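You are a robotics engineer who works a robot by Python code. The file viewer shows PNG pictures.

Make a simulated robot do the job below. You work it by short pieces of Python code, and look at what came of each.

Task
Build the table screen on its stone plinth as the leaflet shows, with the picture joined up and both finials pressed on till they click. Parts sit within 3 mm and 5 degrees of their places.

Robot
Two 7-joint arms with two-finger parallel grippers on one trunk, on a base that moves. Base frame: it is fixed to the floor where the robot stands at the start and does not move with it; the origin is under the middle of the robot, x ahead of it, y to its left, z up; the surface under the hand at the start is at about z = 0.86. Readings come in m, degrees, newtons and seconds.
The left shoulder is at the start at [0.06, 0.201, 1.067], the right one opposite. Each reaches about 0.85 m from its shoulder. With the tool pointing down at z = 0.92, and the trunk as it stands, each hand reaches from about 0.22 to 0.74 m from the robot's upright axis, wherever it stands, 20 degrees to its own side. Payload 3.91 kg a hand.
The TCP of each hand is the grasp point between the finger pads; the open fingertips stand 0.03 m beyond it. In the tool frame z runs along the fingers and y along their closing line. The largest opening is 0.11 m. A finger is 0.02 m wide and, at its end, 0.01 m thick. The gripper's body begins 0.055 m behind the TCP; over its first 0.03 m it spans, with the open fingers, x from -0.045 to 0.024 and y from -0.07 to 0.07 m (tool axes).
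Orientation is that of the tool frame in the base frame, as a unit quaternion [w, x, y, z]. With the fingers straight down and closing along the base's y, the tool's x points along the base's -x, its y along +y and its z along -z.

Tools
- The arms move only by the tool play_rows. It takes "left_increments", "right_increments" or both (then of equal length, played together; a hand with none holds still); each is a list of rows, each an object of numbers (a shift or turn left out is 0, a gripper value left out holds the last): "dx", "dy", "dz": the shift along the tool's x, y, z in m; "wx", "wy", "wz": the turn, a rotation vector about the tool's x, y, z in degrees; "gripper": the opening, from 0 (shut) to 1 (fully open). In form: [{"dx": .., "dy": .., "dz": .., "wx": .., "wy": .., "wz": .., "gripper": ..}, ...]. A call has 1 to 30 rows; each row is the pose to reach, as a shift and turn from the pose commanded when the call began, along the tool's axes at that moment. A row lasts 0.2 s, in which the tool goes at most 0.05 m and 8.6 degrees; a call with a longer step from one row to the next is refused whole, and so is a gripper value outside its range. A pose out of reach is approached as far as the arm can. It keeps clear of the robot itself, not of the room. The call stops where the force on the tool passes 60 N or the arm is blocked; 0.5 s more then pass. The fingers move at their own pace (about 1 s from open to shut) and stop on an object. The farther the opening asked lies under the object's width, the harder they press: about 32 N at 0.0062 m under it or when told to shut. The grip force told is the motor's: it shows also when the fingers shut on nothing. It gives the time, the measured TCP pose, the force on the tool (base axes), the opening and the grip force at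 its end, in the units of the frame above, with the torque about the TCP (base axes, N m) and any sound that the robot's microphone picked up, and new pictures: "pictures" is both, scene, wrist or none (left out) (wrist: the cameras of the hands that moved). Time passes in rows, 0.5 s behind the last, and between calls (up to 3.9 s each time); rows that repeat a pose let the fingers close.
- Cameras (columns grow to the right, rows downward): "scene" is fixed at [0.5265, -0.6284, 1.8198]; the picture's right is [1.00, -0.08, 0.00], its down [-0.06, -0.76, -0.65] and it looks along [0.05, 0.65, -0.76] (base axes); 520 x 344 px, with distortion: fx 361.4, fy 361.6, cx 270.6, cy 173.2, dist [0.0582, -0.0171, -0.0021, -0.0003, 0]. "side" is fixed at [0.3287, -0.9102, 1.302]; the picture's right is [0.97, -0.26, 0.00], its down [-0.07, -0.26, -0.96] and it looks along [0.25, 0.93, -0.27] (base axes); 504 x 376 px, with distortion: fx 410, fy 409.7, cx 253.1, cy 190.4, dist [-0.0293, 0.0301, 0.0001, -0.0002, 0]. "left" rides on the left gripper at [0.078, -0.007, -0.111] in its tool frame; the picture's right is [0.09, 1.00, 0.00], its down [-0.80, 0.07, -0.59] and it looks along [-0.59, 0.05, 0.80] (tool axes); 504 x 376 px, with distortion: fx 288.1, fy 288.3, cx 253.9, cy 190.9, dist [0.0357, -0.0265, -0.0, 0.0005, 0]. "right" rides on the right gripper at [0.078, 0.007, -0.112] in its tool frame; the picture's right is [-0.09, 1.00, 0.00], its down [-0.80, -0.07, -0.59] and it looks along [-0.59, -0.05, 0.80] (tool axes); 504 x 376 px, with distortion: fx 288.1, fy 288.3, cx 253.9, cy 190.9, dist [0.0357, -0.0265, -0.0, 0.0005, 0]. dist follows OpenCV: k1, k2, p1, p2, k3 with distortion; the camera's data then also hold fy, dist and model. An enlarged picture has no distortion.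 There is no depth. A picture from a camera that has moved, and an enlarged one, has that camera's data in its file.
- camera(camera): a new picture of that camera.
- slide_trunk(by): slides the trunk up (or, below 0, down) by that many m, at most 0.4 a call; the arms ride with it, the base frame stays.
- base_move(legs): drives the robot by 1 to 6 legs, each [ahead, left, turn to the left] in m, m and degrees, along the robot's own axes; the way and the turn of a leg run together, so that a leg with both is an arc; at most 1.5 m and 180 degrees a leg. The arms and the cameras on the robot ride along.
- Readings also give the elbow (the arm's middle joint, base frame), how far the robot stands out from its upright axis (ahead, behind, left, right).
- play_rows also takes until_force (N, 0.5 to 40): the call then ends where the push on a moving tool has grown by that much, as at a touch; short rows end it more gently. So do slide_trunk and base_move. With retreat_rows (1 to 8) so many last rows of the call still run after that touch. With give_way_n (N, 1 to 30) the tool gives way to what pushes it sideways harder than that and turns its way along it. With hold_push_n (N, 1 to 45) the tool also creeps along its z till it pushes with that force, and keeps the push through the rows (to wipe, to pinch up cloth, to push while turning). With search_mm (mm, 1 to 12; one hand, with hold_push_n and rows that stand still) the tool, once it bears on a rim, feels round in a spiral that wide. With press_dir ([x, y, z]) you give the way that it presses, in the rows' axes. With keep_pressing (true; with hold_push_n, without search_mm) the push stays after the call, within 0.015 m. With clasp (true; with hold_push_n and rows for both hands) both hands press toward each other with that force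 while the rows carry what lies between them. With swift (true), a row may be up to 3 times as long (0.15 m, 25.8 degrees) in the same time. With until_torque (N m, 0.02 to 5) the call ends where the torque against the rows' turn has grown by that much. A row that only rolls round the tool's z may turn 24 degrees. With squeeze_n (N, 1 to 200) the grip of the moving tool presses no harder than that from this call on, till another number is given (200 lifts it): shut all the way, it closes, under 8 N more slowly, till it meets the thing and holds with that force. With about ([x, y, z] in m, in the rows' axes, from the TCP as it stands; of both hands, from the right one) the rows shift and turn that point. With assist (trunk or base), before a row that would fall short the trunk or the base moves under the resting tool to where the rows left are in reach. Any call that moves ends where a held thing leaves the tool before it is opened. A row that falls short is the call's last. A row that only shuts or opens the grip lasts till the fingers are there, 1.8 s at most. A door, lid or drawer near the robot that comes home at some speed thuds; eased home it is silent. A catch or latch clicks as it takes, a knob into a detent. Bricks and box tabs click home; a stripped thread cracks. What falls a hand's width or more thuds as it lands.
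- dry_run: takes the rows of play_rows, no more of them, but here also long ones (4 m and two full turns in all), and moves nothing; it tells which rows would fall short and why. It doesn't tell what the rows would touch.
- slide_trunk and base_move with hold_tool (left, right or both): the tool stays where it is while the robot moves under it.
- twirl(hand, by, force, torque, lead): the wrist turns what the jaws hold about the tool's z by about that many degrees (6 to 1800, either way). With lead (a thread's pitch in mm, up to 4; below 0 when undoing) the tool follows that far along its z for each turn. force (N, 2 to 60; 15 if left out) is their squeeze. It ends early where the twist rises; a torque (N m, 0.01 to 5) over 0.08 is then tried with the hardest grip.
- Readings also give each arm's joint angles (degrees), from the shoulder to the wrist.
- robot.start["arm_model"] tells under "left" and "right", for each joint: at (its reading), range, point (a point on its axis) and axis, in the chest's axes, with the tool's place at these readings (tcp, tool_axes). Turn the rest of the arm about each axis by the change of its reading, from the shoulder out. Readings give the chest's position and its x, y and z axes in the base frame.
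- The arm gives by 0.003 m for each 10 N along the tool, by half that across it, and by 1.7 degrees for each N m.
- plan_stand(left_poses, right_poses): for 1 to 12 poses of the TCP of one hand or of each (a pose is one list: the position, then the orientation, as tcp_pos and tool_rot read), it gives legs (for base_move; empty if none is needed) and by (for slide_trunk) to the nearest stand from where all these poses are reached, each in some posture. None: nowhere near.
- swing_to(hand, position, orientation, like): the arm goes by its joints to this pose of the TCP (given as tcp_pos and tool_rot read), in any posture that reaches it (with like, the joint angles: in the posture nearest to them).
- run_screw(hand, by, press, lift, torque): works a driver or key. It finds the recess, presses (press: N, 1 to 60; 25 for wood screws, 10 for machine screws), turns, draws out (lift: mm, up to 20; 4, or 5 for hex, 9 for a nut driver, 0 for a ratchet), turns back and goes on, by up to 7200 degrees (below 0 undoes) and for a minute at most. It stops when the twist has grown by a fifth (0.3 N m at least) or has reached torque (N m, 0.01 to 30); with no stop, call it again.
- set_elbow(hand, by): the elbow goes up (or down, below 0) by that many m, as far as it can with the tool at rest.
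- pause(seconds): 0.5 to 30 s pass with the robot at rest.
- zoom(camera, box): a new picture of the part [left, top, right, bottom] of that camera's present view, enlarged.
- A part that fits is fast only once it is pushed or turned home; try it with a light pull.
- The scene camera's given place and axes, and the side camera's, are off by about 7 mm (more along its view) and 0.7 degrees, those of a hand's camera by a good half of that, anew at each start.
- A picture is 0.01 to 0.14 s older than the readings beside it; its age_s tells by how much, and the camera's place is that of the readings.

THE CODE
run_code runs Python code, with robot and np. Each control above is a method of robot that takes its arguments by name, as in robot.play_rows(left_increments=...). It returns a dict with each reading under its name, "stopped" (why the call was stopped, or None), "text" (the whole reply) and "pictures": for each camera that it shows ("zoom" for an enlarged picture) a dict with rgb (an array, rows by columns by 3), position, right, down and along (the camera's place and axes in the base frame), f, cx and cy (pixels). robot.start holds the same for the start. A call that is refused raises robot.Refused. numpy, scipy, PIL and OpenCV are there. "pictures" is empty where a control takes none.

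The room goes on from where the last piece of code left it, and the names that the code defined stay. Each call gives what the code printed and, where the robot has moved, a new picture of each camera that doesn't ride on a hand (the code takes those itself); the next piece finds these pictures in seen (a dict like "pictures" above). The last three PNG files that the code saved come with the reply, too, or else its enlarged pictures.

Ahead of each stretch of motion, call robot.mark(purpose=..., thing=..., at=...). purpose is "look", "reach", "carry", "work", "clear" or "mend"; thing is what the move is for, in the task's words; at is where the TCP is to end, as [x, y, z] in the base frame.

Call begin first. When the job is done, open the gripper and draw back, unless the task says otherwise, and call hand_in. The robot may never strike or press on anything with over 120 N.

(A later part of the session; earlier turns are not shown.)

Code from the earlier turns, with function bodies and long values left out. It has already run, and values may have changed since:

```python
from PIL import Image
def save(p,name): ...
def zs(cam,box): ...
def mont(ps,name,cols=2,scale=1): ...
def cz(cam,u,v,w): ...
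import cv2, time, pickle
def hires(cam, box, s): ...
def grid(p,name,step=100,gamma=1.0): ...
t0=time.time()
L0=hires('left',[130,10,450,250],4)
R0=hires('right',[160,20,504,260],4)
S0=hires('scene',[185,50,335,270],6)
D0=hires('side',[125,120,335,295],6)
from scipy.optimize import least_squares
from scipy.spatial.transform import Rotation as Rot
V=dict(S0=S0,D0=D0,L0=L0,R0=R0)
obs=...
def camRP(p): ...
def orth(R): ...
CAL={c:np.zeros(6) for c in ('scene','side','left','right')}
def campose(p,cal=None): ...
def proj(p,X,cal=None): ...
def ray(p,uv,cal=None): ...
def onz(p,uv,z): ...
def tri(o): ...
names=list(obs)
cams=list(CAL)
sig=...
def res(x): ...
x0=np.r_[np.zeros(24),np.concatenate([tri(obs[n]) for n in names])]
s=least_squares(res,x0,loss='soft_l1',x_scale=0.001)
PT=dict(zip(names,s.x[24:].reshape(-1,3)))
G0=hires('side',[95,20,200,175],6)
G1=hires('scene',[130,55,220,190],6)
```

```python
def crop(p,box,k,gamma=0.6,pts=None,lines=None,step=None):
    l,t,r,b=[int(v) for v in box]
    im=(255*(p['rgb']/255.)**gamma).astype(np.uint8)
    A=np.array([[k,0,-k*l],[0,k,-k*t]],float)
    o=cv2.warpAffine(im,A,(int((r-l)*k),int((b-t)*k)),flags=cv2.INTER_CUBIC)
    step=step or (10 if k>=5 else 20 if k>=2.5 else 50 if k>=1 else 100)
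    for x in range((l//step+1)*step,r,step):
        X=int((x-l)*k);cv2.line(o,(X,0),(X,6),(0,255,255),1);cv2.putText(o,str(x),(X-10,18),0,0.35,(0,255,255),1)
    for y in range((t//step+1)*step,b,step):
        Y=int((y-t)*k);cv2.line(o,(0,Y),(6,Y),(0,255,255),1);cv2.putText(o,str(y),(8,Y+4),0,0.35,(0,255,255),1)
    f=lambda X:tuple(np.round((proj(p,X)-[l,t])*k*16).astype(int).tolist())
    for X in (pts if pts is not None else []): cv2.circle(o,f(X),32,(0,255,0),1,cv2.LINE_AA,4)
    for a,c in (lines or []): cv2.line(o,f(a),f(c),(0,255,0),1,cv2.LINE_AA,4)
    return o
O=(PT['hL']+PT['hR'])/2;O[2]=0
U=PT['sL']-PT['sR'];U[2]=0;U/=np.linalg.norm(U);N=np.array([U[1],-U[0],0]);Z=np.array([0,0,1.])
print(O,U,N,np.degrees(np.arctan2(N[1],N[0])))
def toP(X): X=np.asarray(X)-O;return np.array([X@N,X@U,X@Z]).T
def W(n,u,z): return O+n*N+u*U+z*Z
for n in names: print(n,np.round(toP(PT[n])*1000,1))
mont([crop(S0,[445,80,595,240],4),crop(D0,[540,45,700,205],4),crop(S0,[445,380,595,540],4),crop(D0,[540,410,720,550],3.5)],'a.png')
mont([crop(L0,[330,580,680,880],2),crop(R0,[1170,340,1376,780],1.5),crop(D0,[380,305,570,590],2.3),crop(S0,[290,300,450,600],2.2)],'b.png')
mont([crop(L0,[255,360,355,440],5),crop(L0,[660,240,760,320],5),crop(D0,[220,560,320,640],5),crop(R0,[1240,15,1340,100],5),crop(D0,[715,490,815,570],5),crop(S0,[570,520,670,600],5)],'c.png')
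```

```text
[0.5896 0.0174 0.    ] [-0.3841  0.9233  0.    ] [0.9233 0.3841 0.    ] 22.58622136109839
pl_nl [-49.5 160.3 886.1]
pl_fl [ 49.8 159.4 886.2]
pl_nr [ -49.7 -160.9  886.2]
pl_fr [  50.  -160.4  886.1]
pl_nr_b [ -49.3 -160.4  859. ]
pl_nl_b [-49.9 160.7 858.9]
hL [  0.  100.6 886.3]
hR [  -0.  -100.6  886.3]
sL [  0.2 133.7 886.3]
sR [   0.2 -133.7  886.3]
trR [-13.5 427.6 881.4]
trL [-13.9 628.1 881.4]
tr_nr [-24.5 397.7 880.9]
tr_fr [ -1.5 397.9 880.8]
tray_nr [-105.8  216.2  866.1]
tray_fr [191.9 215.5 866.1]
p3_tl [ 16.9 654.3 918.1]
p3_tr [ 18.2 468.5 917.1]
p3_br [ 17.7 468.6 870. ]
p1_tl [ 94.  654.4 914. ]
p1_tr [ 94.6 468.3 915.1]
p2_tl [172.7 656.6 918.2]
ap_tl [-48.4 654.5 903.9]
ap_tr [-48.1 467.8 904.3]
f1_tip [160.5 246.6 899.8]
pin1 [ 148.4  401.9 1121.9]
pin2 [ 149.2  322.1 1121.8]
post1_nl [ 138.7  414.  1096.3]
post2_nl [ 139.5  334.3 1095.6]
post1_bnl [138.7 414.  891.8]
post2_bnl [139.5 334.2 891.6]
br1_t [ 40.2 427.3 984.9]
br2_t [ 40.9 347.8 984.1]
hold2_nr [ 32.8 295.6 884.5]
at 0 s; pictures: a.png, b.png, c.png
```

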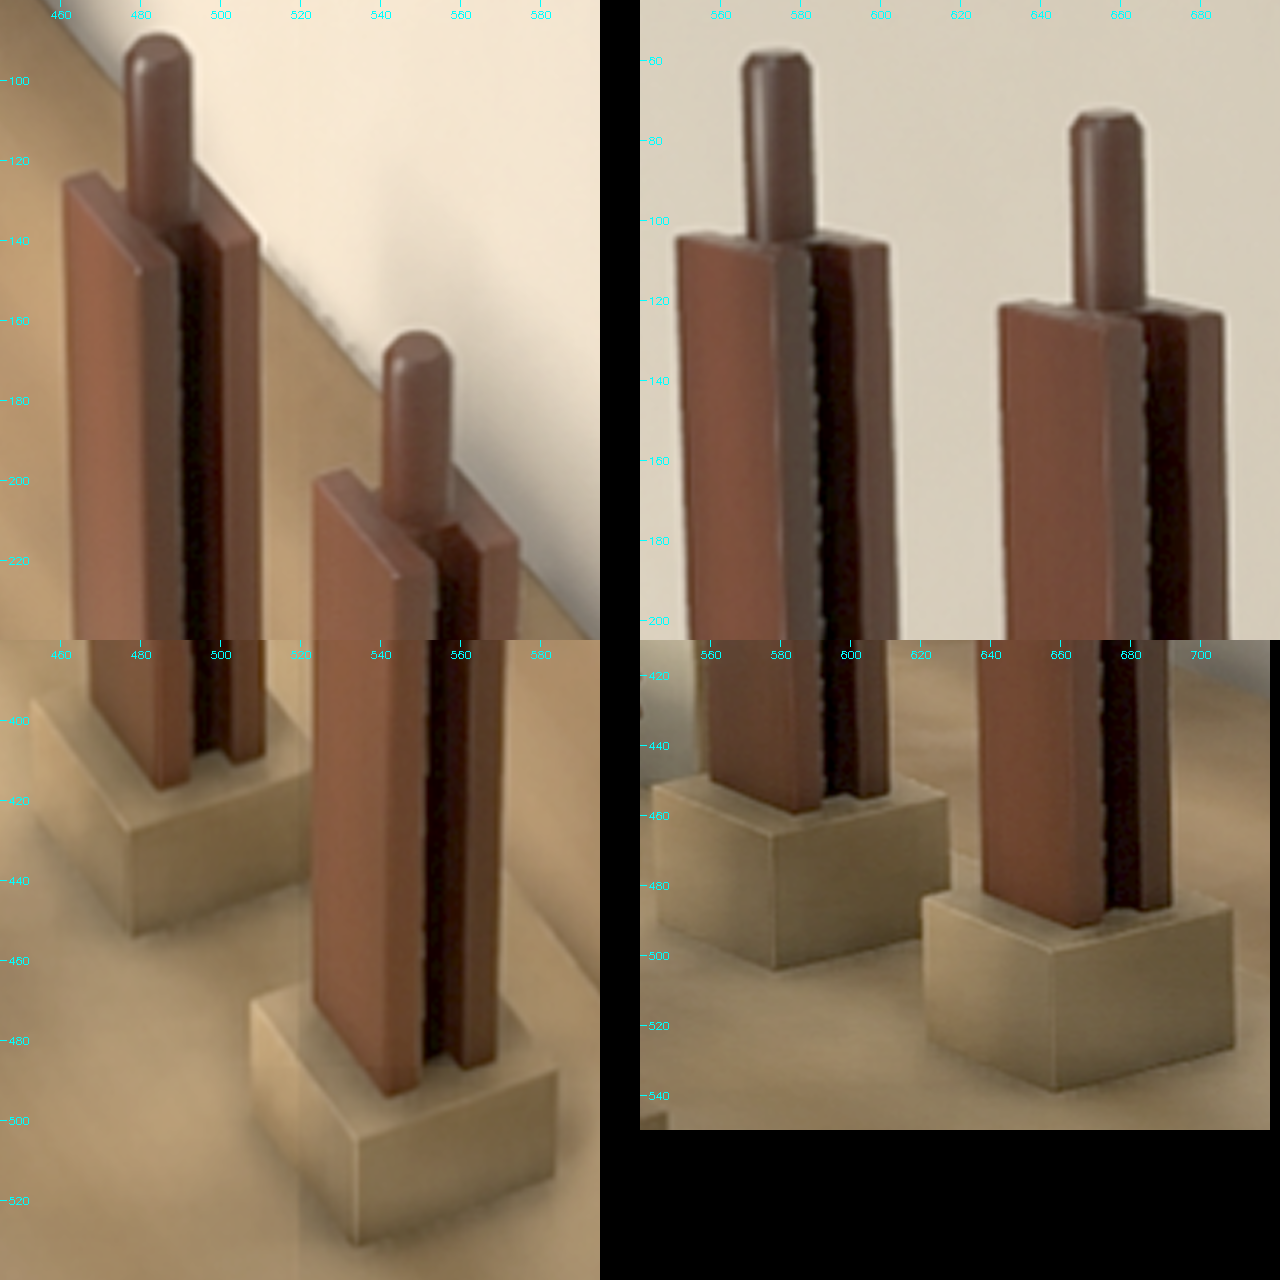

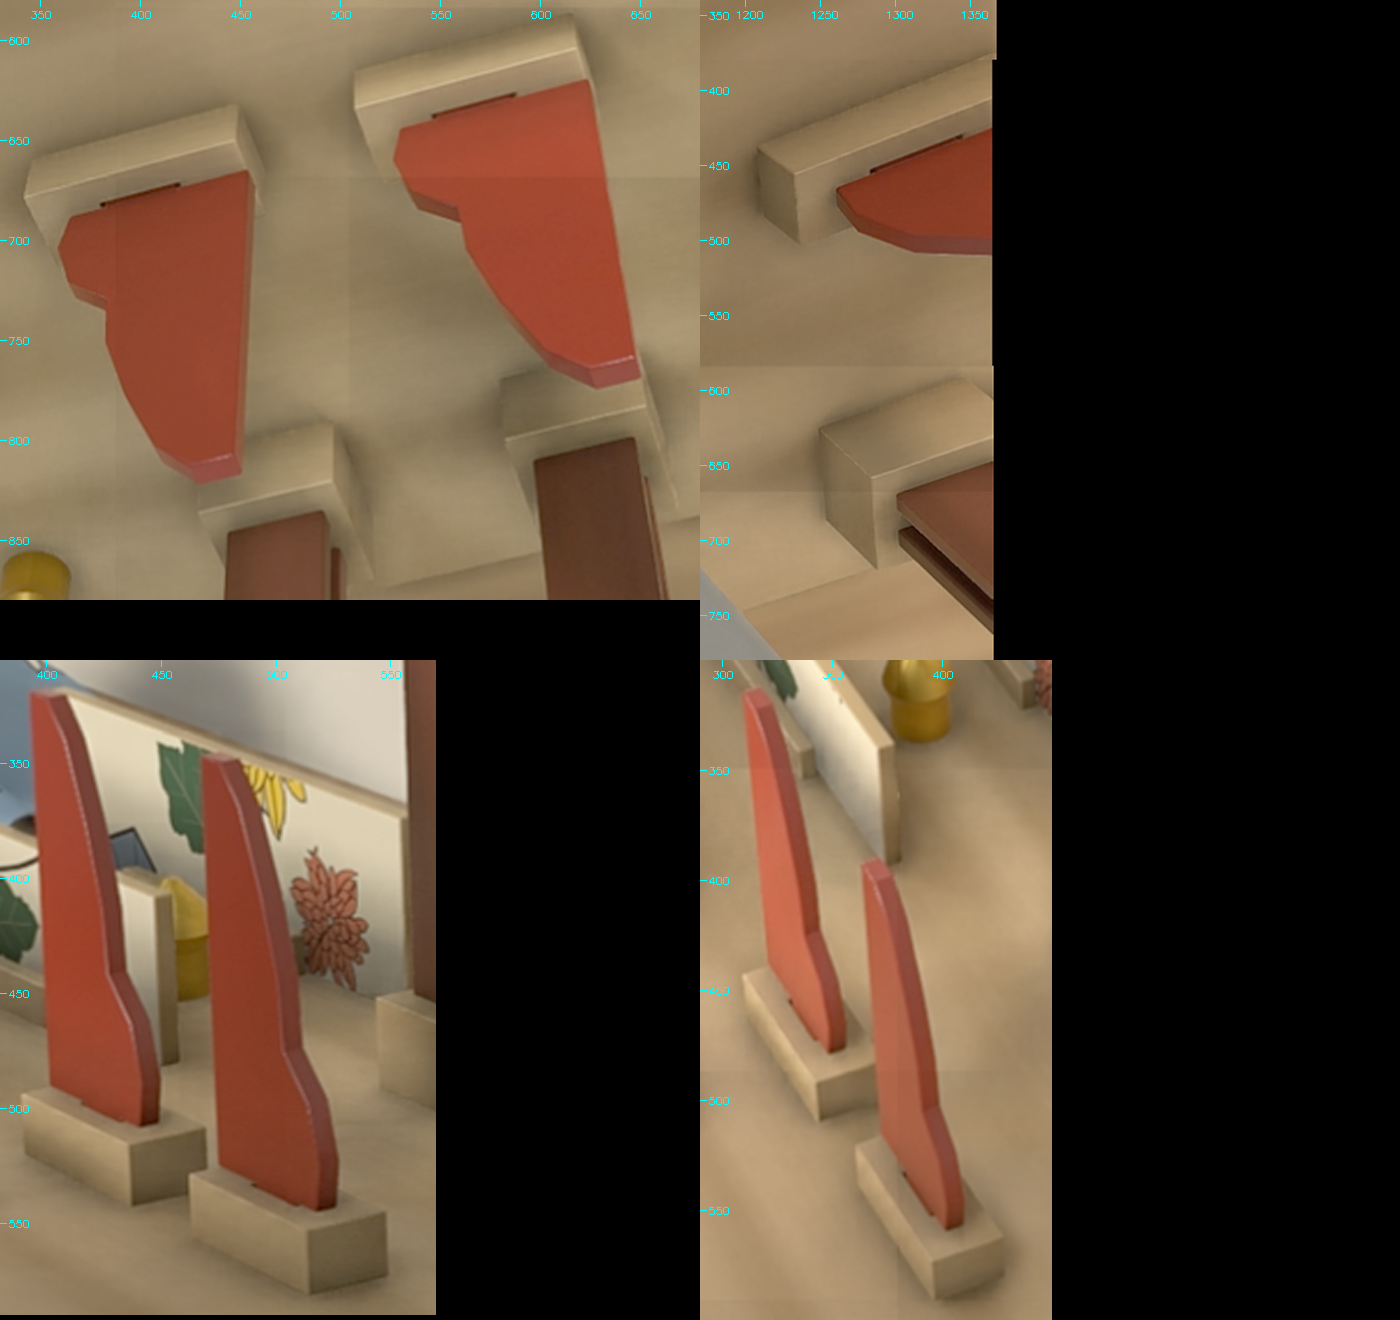

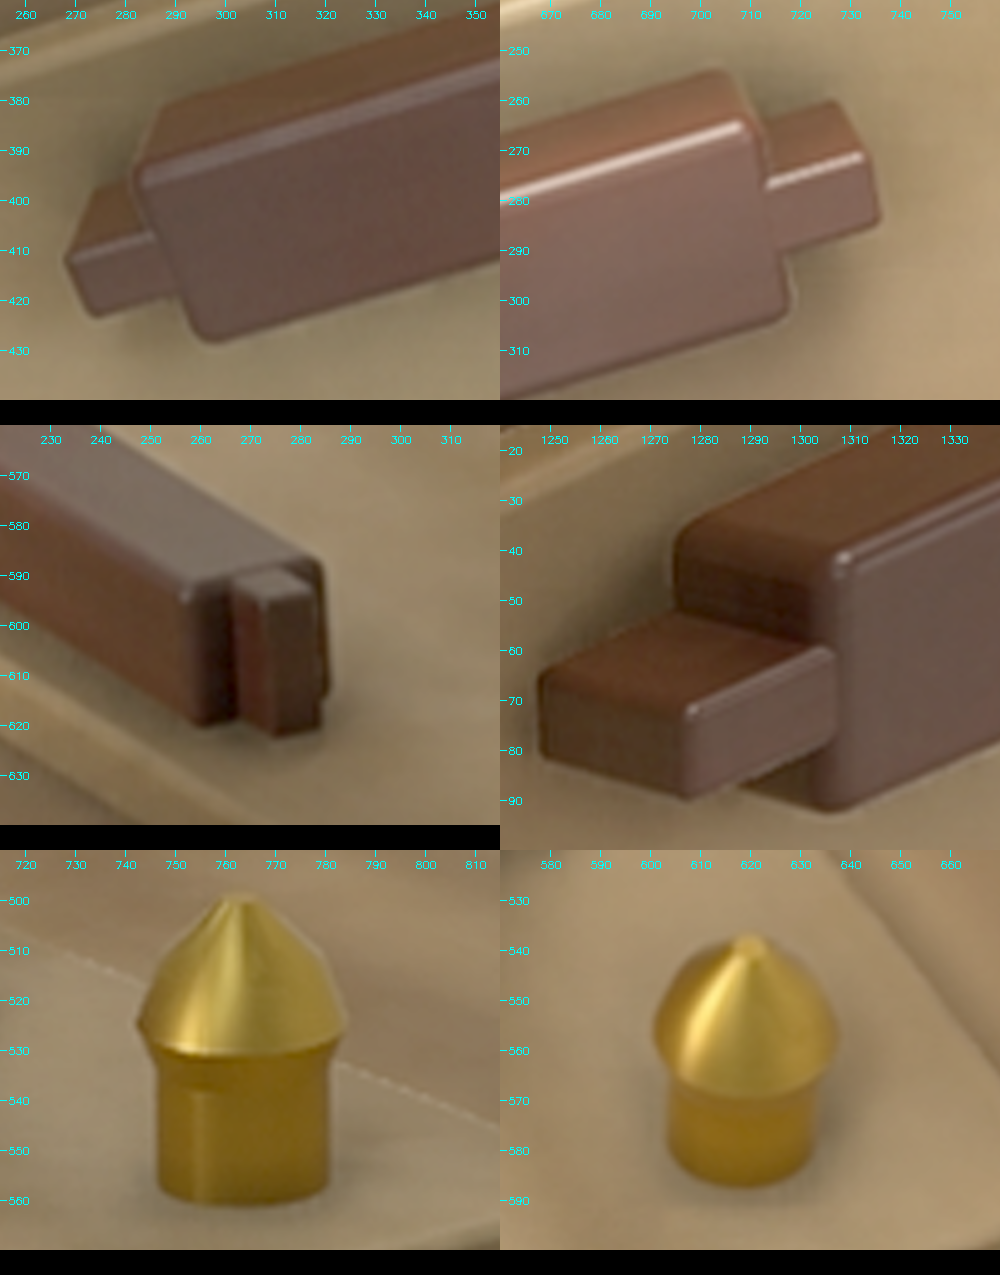

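```python
def T(**o):
    X=tri(o);return np.round(toP(X)*1000,1),[np.round(np.linalg.norm(proj(V[k],X)-uv),1) for k,uv in o.items()]
def onZ(p,uv,z): return np.round(toP(onz(p,uv,z/1000))*1000,1)
def onN(p,uv,n):
    C,d=ray(p,uv);t=(n/1000-(C-O)@N)/(d@N);return np.round(toP(C+t*d)*1000,1)
def onU(p,uv,u):
    C,d=ray(p,uv);t=(u/1000-(C-O)@U)/(d@U);return np.round(toP(C+t*d)*1000,1)
print('post2 top');
for a,b in [((523.5,200.5),(629.5,121.5)),((544,224),(657,126)),((575,214.5),(686,123.5)),((553.5,221),(666,125)),((565,217),(677,124)),((523,470),(637.5,482)),((542,494.5),(663.5,492)),((569.5,485),(692,487))]: print(T(S0=a,D0=b))
print('groove bottom',onZ(S0,(559,210.5),1096))
print('holder',T(S0=(534,504.5),D0=(658,498),L0=(429,836),R0=(1285,658)),T(S0=(534,531),D0=(659,538.5),R0=(1250,627)))
print('bracket1 outline')
for uv in [(624,619),(531,644),(527,658),(538,676),(560,683),(563,696),(583,727),(605,755),(626,764),(647,758),(546,640),(588,629)]: print(onN(L0,uv,40.2))
print('bracket2 outline')
for uv in [(454,665),(365,688),(359,703),(366,720),(382,728),(411,803),(428,812),(447,807),(381,684),(420,674)]: print(onN(L0,uv,40.9))
print('rail',T(L0=(268,411.5),D0=(273.5,594.5),R0=(1278,72)),T(L0=(273.5,398),D0=(274.5,622.5),R0=(1247.5,65)),T(L0=(282,394),D0=(257,594),R0=(1308,41)))
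for uv in [(268,411.5),(273,424),(733,270),(736.5,284.5),(282,394),(295,430),(710,264),(719,303)]: print(onZ(L0,uv,882))
print('holes')
for uv in [(662.5,596),(693.5,583.5),(704.5,611),(674,623.5),(740,574),(789,553.5),(793,566.5),(745,586.5)]: print(onZ(R0,uv,886.3))
print('finial',T(S0=(619.7,538.5),D0=(763,499.5)),T(S0=(619,557),D0=(763.2,524.5)),T(S0=(618.3,577),D0=(763.5,556)))
print('finial b',T(S0=(389,291),D0=(455,400),L0=(877,747)))
mont([crop(R0,[650,540,810,640],4),crop(R0,[140,745,300,845],4),crop(S0,[430,750,530,840],5),crop(S0,[630,1075,730,1175],5)],'a.png')
ps=[cz('side',381,186,25),cz('side',413,193,25),cz('side',440,180,25),cz('side',372,238,25)]
mont([(255*(p['rgb']/255.)**0.55) for p in ps],'b.png')
```

```text
post2 top
(array([ 138.8,  333.7, 1095.9]), [np.float64(0.2), np.float64(0.3)])
(array([ 138.9,  308.4, 1096.6]), [np.float64(0.1), np.float64(0.1)])
(array([ 158.6,  309.4, 1095.8]), [np.float64(0.0), np.float64(0.0)])
(array([ 144.9,  308.6, 1096.5]), [np.float64(0.1), np.float64(0.1)])
(array([ 152.5,  309.2, 1096.2]), [np.float64(0.3), np.float64(0.3)])
(array([138.4, 334.5, 892.3]), [np.float64(0.0), np.float64(0.0)])
(array([138.7, 309.1, 892.6]), [np.float64(0.3), np.float64(0.3)])
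(array([158.7, 310.1, 891.3]), [np.float64(0.1), np.float64(0.1)])
groove bottom [ 152.3  316.3 1096. ]
holder (array([130.5, 303.7, 892.1]), [np.float64(0.2), np.float64(0.7), np.float64(1.3), np.float64(1.4)]) (array([131.2, 304.1, 868.6]), [np.float64(0.6), np.float64(0.5), np.float64(1.2)])
bracket1 outline
[ 40.2 427.1 883.7]
[ 40.2 383.8 884. ]
[ 40.2 381.6 894.5]
[ 40.2 386.2 910.9]
[ 40.2 395.6 920.4]
[ 40.2 396.5 930.3]
[ 40.2 403.5 955. ]
[ 40.2 410.9 976. ]
[ 40.2 418.4 984.4]
[ 40.2 426.6 983.9]
[ 40.2 390.9 883.9]
[ 40.2 410.5 884.1]
bracket2 outline
[ 40.9 346.7 883.3]
[ 40.9 302.8 882.8]
[ 40.9 300.9 894.1]
[ 40.9 305.8 909.3]
[ 40.9 314.2 918.7]
[ 40.9 331.2 975.5]
[ 40.9 338.8 983.5]
[ 40.9 346.6 983.3]
[ 40.9 310.8 883. ]
[ 40.9 330.1 883.3]
rail (array([-96.2, 315.6, 884.6]), [np.float64(0.8), np.float64(0.8), np.float64(2.5)]) (array([-96.2, 315.5, 869.8]), [np.float64(0.9), np.float64(1.1), np.float64(2.1)]) (array([-101. ,  323.8,  884. ]), [np.float64(1.4), np.float64(1.3), np.float64(3.5)])
[-95.4 314.5 882. ]
[-90.  314.2 882. ]
[-93.6 501.3 882. ]
[-88.  501.6 882. ]
[-100.3  322.7  882. ]
[-85.  321.6 882. ]
[-98.2 493.5 882. ]
[-83.3 494.  882. ]
holes
[ -6.7  94.4 886.3]
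[ -6.6 106.8 886.3]
[  7.5 106.7 886.3]
[  7.6  94.1 886.3]
[ -2.5 124.  886.3]
[ -2.8 143.2 886.3]
[  3.6 142.9 886.3]
[  3.8 124.1 886.3]
finial (array([160.1, 246.7, 899.5]), [np.float64(0.2), np.float64(0.3)]) (array([158.9, 244.8, 886. ]), [np.float64(0.1), np.float64(0.1)]) (array([159.4, 245.5, 867.8]), [np.float64(0.1), np.float64(0.1)])
finial b (array([132.4, 524.3, 901. ]), [np.float64(0.9), np.float64(0.9), np.float64(0.7)])
at 0 s; pictures: a.png, b.png
```

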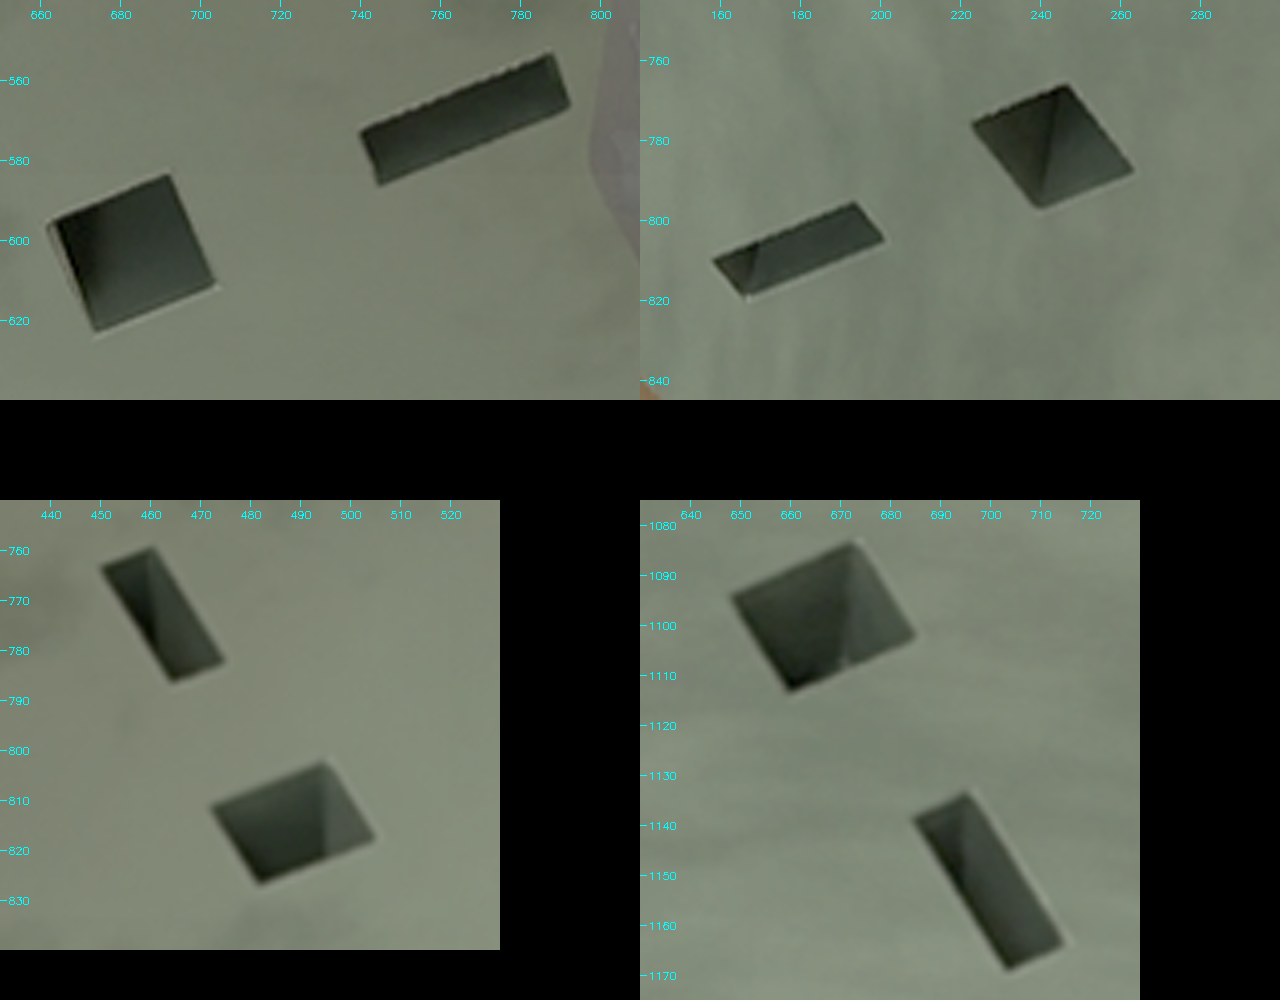

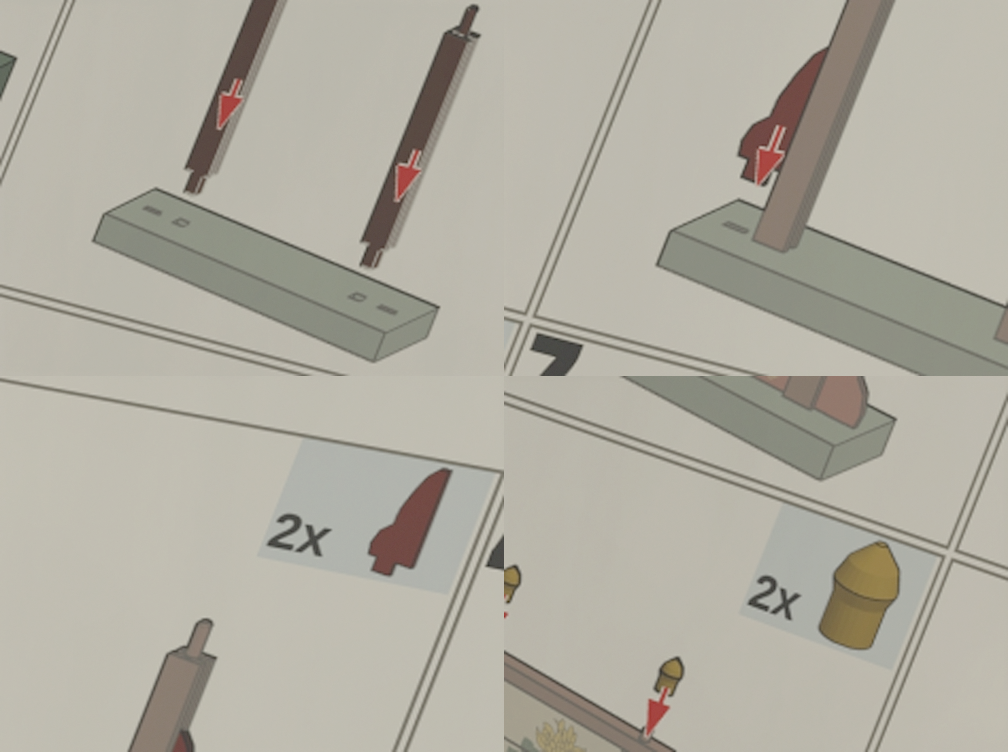

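```python
Sa=hires('scene',[0,0,520,344],2.5);Da=hires('side',[0,0,504,376],2.5)
grid(Sa,'a.png',gamma=0.7);grid(Da,'b.png',gamma=0.6)
print(onZ(R0,(0,392),860),onZ(R0,(690,12),860),onZ(D0,(0,612),860),onZ(D0,(640,1045),860))
def Rtool(side,tilt=0,yaw=0):
    # side=+1: camera toward +U ; tilt>0: wrist leans toward the camera's side
    x=side*U;z=-Z;y=np.cross(z,x);R=np.array([x,y,z]).T
    return Rot.from_rotvec(Z*np.radians(yaw)).as_matrix()@R@Rot.from_rotvec([0,-np.radians(tilt),0]).as_matrix()
def quat(R): q=Rot.from_matrix(R).as_quat();return [q[3],q[0],q[1],q[2]]
def qR(q): return Rot.from_quat([q[1],q[2],q[3],q[0]]).as_matrix()
def Wm(n,u,z): return W(n/1000,u/1000,z/1000)
poses=[list(Wm(*p))+quat(Rtool(1)) for p in [(175,560,935),(149,402,1130),(0,-100,1150),(-45,560,920),(0,0,940)]]
print(robot.plan_stand(left_poses=[[float(v) for v in p] for p in poses])['text'])
```

```text
[-186.7  -94.8  860. ] [-186.2  170.9  860. ] [-190.7  443.2  860. ] [-175.7 -123.   860. ]
legs: [[0.0, 0.15, 0.0], [0.0, 0.0, -60.0]]
by: 0.0
at 0 s; pictures: scene, side, a.png, b.png
```

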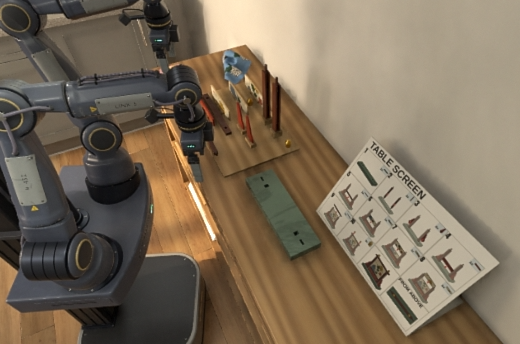

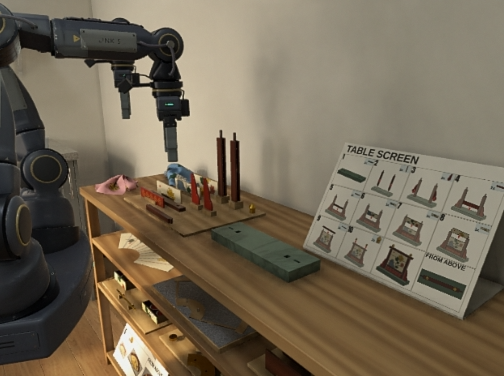

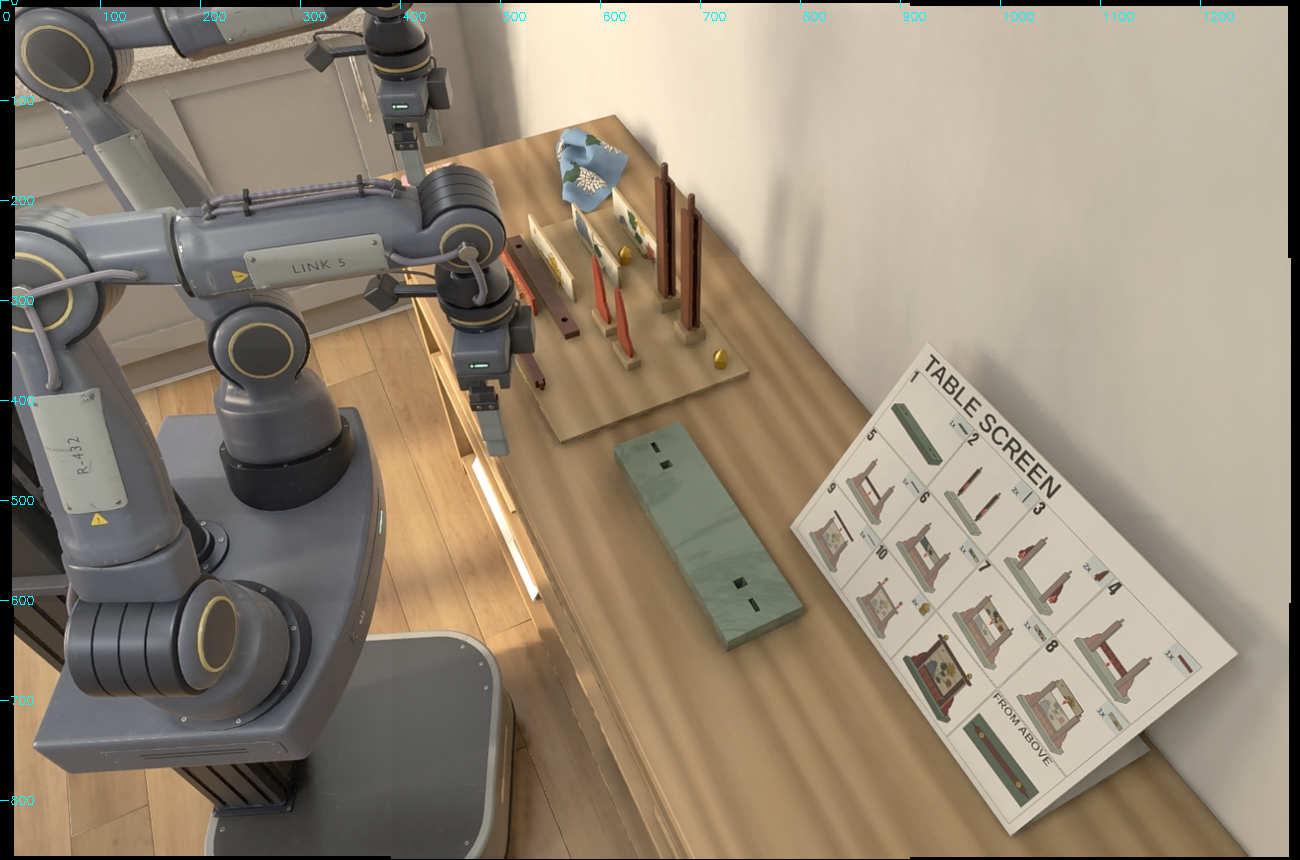

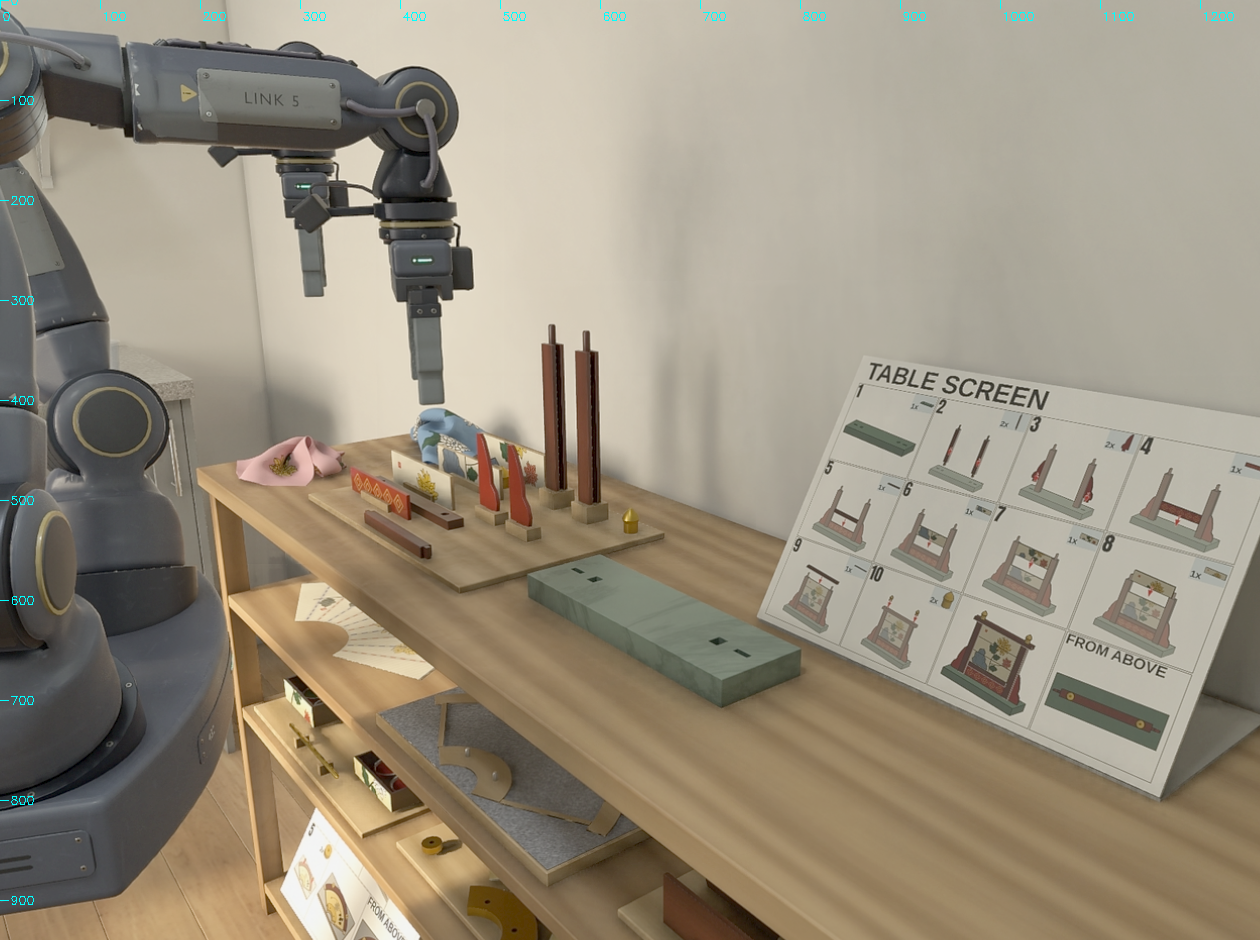

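```python
for z in (0.2,0.25,0.3,0.35):
    print(z,[np.round(onz(Sa,uv,z)[:2],3).tolist() for uv in [(370,636),(445,631),(475,638),(495,660),(503,690),(500,750),(492,820),(480,850)]])
V['Sa']=Sa;V['Da']=Da
print('leaflet',T(Sa=(790,527),Da=(757,614)),T(Sa=(928,342),Da=(864,356)),T(Sa=(1010,835),Da=(1158,793)))
print('table far-left',T(Sa=(615,115),Da=(470,424)),onZ(Da,(197,468),860),onZ(Sa,(615,115),860),onZ(Sa,(868,412),860),onZ(Sa,(1245,852),860))
for z in (100,200,300,400):print(z,onZ(Sa,(474,461),z),onZ(Sa,(530,592),z),onZ(Sa,(655,850),z))
AM=robot.start['arm_model']['left']
def fk(q):
    R=np.eye(3);t=np.zeros(3);pts=[]
    for i in range(7):
        p=np.array(AM['point'][i]);a=np.array(AM['axis'][i]);a=a/np.linalg.norm(a)
        pts.append(R@p+t)
        Ri=Rot.from_rotvec(a*np.radians(q[i]-AM['at'][i])).as_matrix()
        t=t+R@(p-Ri@p);R=R@Ri
    return R@np.array(AM['tcp'])+t,R@np.array(AM['tool_axes']).T,np.array(pts)
rng=np.array(AM['range'])
def ik(P,R,q0,base):
    Rb=Rot.from_euler('z',base[2],degrees=True).as_matrix();c=np.array([base[0],base[1],base[3]])
    P=Rb.T@(P-c);R=Rb.T@R
    def r(q):
        p,Rr,_=fk(q);return np.r_[(p-P)*1000,np.degrees(Rot.from_matrix(Rr.T@R).as_rotvec())*5,(q-q0)*0.01,(q-rng.mean(1))/(rng[:,1]-rng[:,0])*1.0]
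    s=least_squares(r,np.clip(q0,rng[:,0]+1,rng[:,1]-1),bounds=(rng[:,0],rng[:,1]));return s.x,np.linalg.norm(s.fun[:6])
c=Wm(-520,190,0);print(c);base=[c[0],c[1],-67.4,1.0677]
for side in (1,-1):
    q=np.array(AM['at'])
    for p,sd,tl in [((149,402,1130),side,0),((0,-100,1160),side,0),((44,320,930),side,25),((0,140*side,930),side,25),((-48,560,920),side,0),((-92,410,900),side,0),((0,0,1180),side,0),((0,0,940),side,0),((175,560,935),side,0)]:
        q,e=ik(Wm(*p),Rtool(sd,tl),q,base);print(side,p,np.round(q),round(e,2))
```

```text
0.2 [[-0.039, 0.26], [0.109, 0.261], [0.17, 0.241], [0.212, 0.191], [0.231, 0.128], [0.232, 0.012], [0.225, -0.11], [0.208, -0.158]]
0.25 [[-0.022, 0.233], [0.121, 0.233], [0.18, 0.214], [0.222, 0.166], [0.24, 0.105], [0.241, -0.007], [0.234, -0.126], [0.218, -0.172]]
0.3 [[-0.004, 0.206], [0.134, 0.206], [0.191, 0.188], [0.231, 0.141], [0.249, 0.081], [0.25, -0.027], [0.243, -0.142], [0.227, -0.187]]
0.35 [[0.013, 0.178], [0.147, 0.179], [0.202, 0.161], [0.24, 0.115], [0.258, 0.058], [0.259, -0.047], [0.252, -0.158], [0.237, -0.201]]
leaflet (array([102.4, -48.3, 868.2]), [np.float64(0.1), np.float64(0.1)]) (array([ 256.4,  -43.9, 1123.5]), [np.float64(0.1), np.float64(0.1)]) (array([ 106.9, -467.4,  867.4]), [np.float64(0.7), np.float64(0.9)])
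table far-left (array([306.2, 950.7, 863.9]), [np.float64(1.8), np.float64(1.9)]) [-188.   965.1  860. ] [306.4 960.2 860. ] [307.3  75.3 860. ] [ 309.9 -585.1  860. ]
100 [-153.   881.9  100. ] [-159.1  477.4  100. ] [-144.2 -122.   100. ]
200 [-162.2  797.8  200. ] [-167.9  416.7  200. ] [-153.9 -147.9  200. ]
300 [-171.4  713.8  300. ] [-176.8  356.1  300. ] [-163.6 -173.8  300. ]
400 [-180.6  629.7  400. ] [-185.7  295.5  400. ] [-173.4 -199.7  400. ]
[ 0.0365 -0.0069  0.    ]
1 (149, 402, 1130) [-25. -51. -70.  44. -69. 110. -96.] 0.01
1 (0, -100, 1160) [-24.  -1. -63.  81. -16.  86. -40.] 0.0
1 (44, 320, 930) [ -3. -59. -90.  90. -34.  70. -96.] 0.0
1 (0, 140, 930) [ -5. -44. -86. 118. -27.  46. -77.] 0.0
1 (-48, 560, 920) [   8.  -58. -106.   76.  -45.   66. -121.] 0.0
1 (-92, 410, 900) [  19.  -44. -103.  112.  -43.   46. -105.] 0.0
1 (0, 0, 1180) [  3. -16. -36.  88. -25.  92. -43.] 0.0
1 (0, 0, 940) [ 26.   7. -41. 114.  -5.  42. -64.] 0.0
1 (175, 560, 935) [ -45.  -69. -100.    2.  -65.   95. -130.] 7.23
-1 (149, 402, 1130) [117.  27. -22.  44.  24.  96.  50.] 0.01
-1 (0, -100, 1160) [ 63.  -1.  22.  81. -15.  86. 138.] 0.0
-1 (44, 320, 930) [ 99.  13. -10. 108. -27.  36.  96.] 0.0
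-1 (0, -140, 930) [ 35.  31.  -6.  84. -29.  75. 155.] 0.0
-1 (-48, 560, 920) [  9. -67. -93.  76. -59.  74.  66.] 0.0
-1 (-92, 410, 900) [ 21. -52. -96. 112. -53.  52.  83.] 0.0
-1 (0, 0, 1180) [  4. -16. -36.  88. -25.  92. 136.] 0.0
-1 (0, 0, 940) [ 25.   7. -42. 114.  -4.  42. 116.] 0.0
-1 (175, 560, 935) [ -45.  -69. -101.    2.  -65.   95.   50.] 7.18
at 0 s; pictures: none, as the robot has not moved
```

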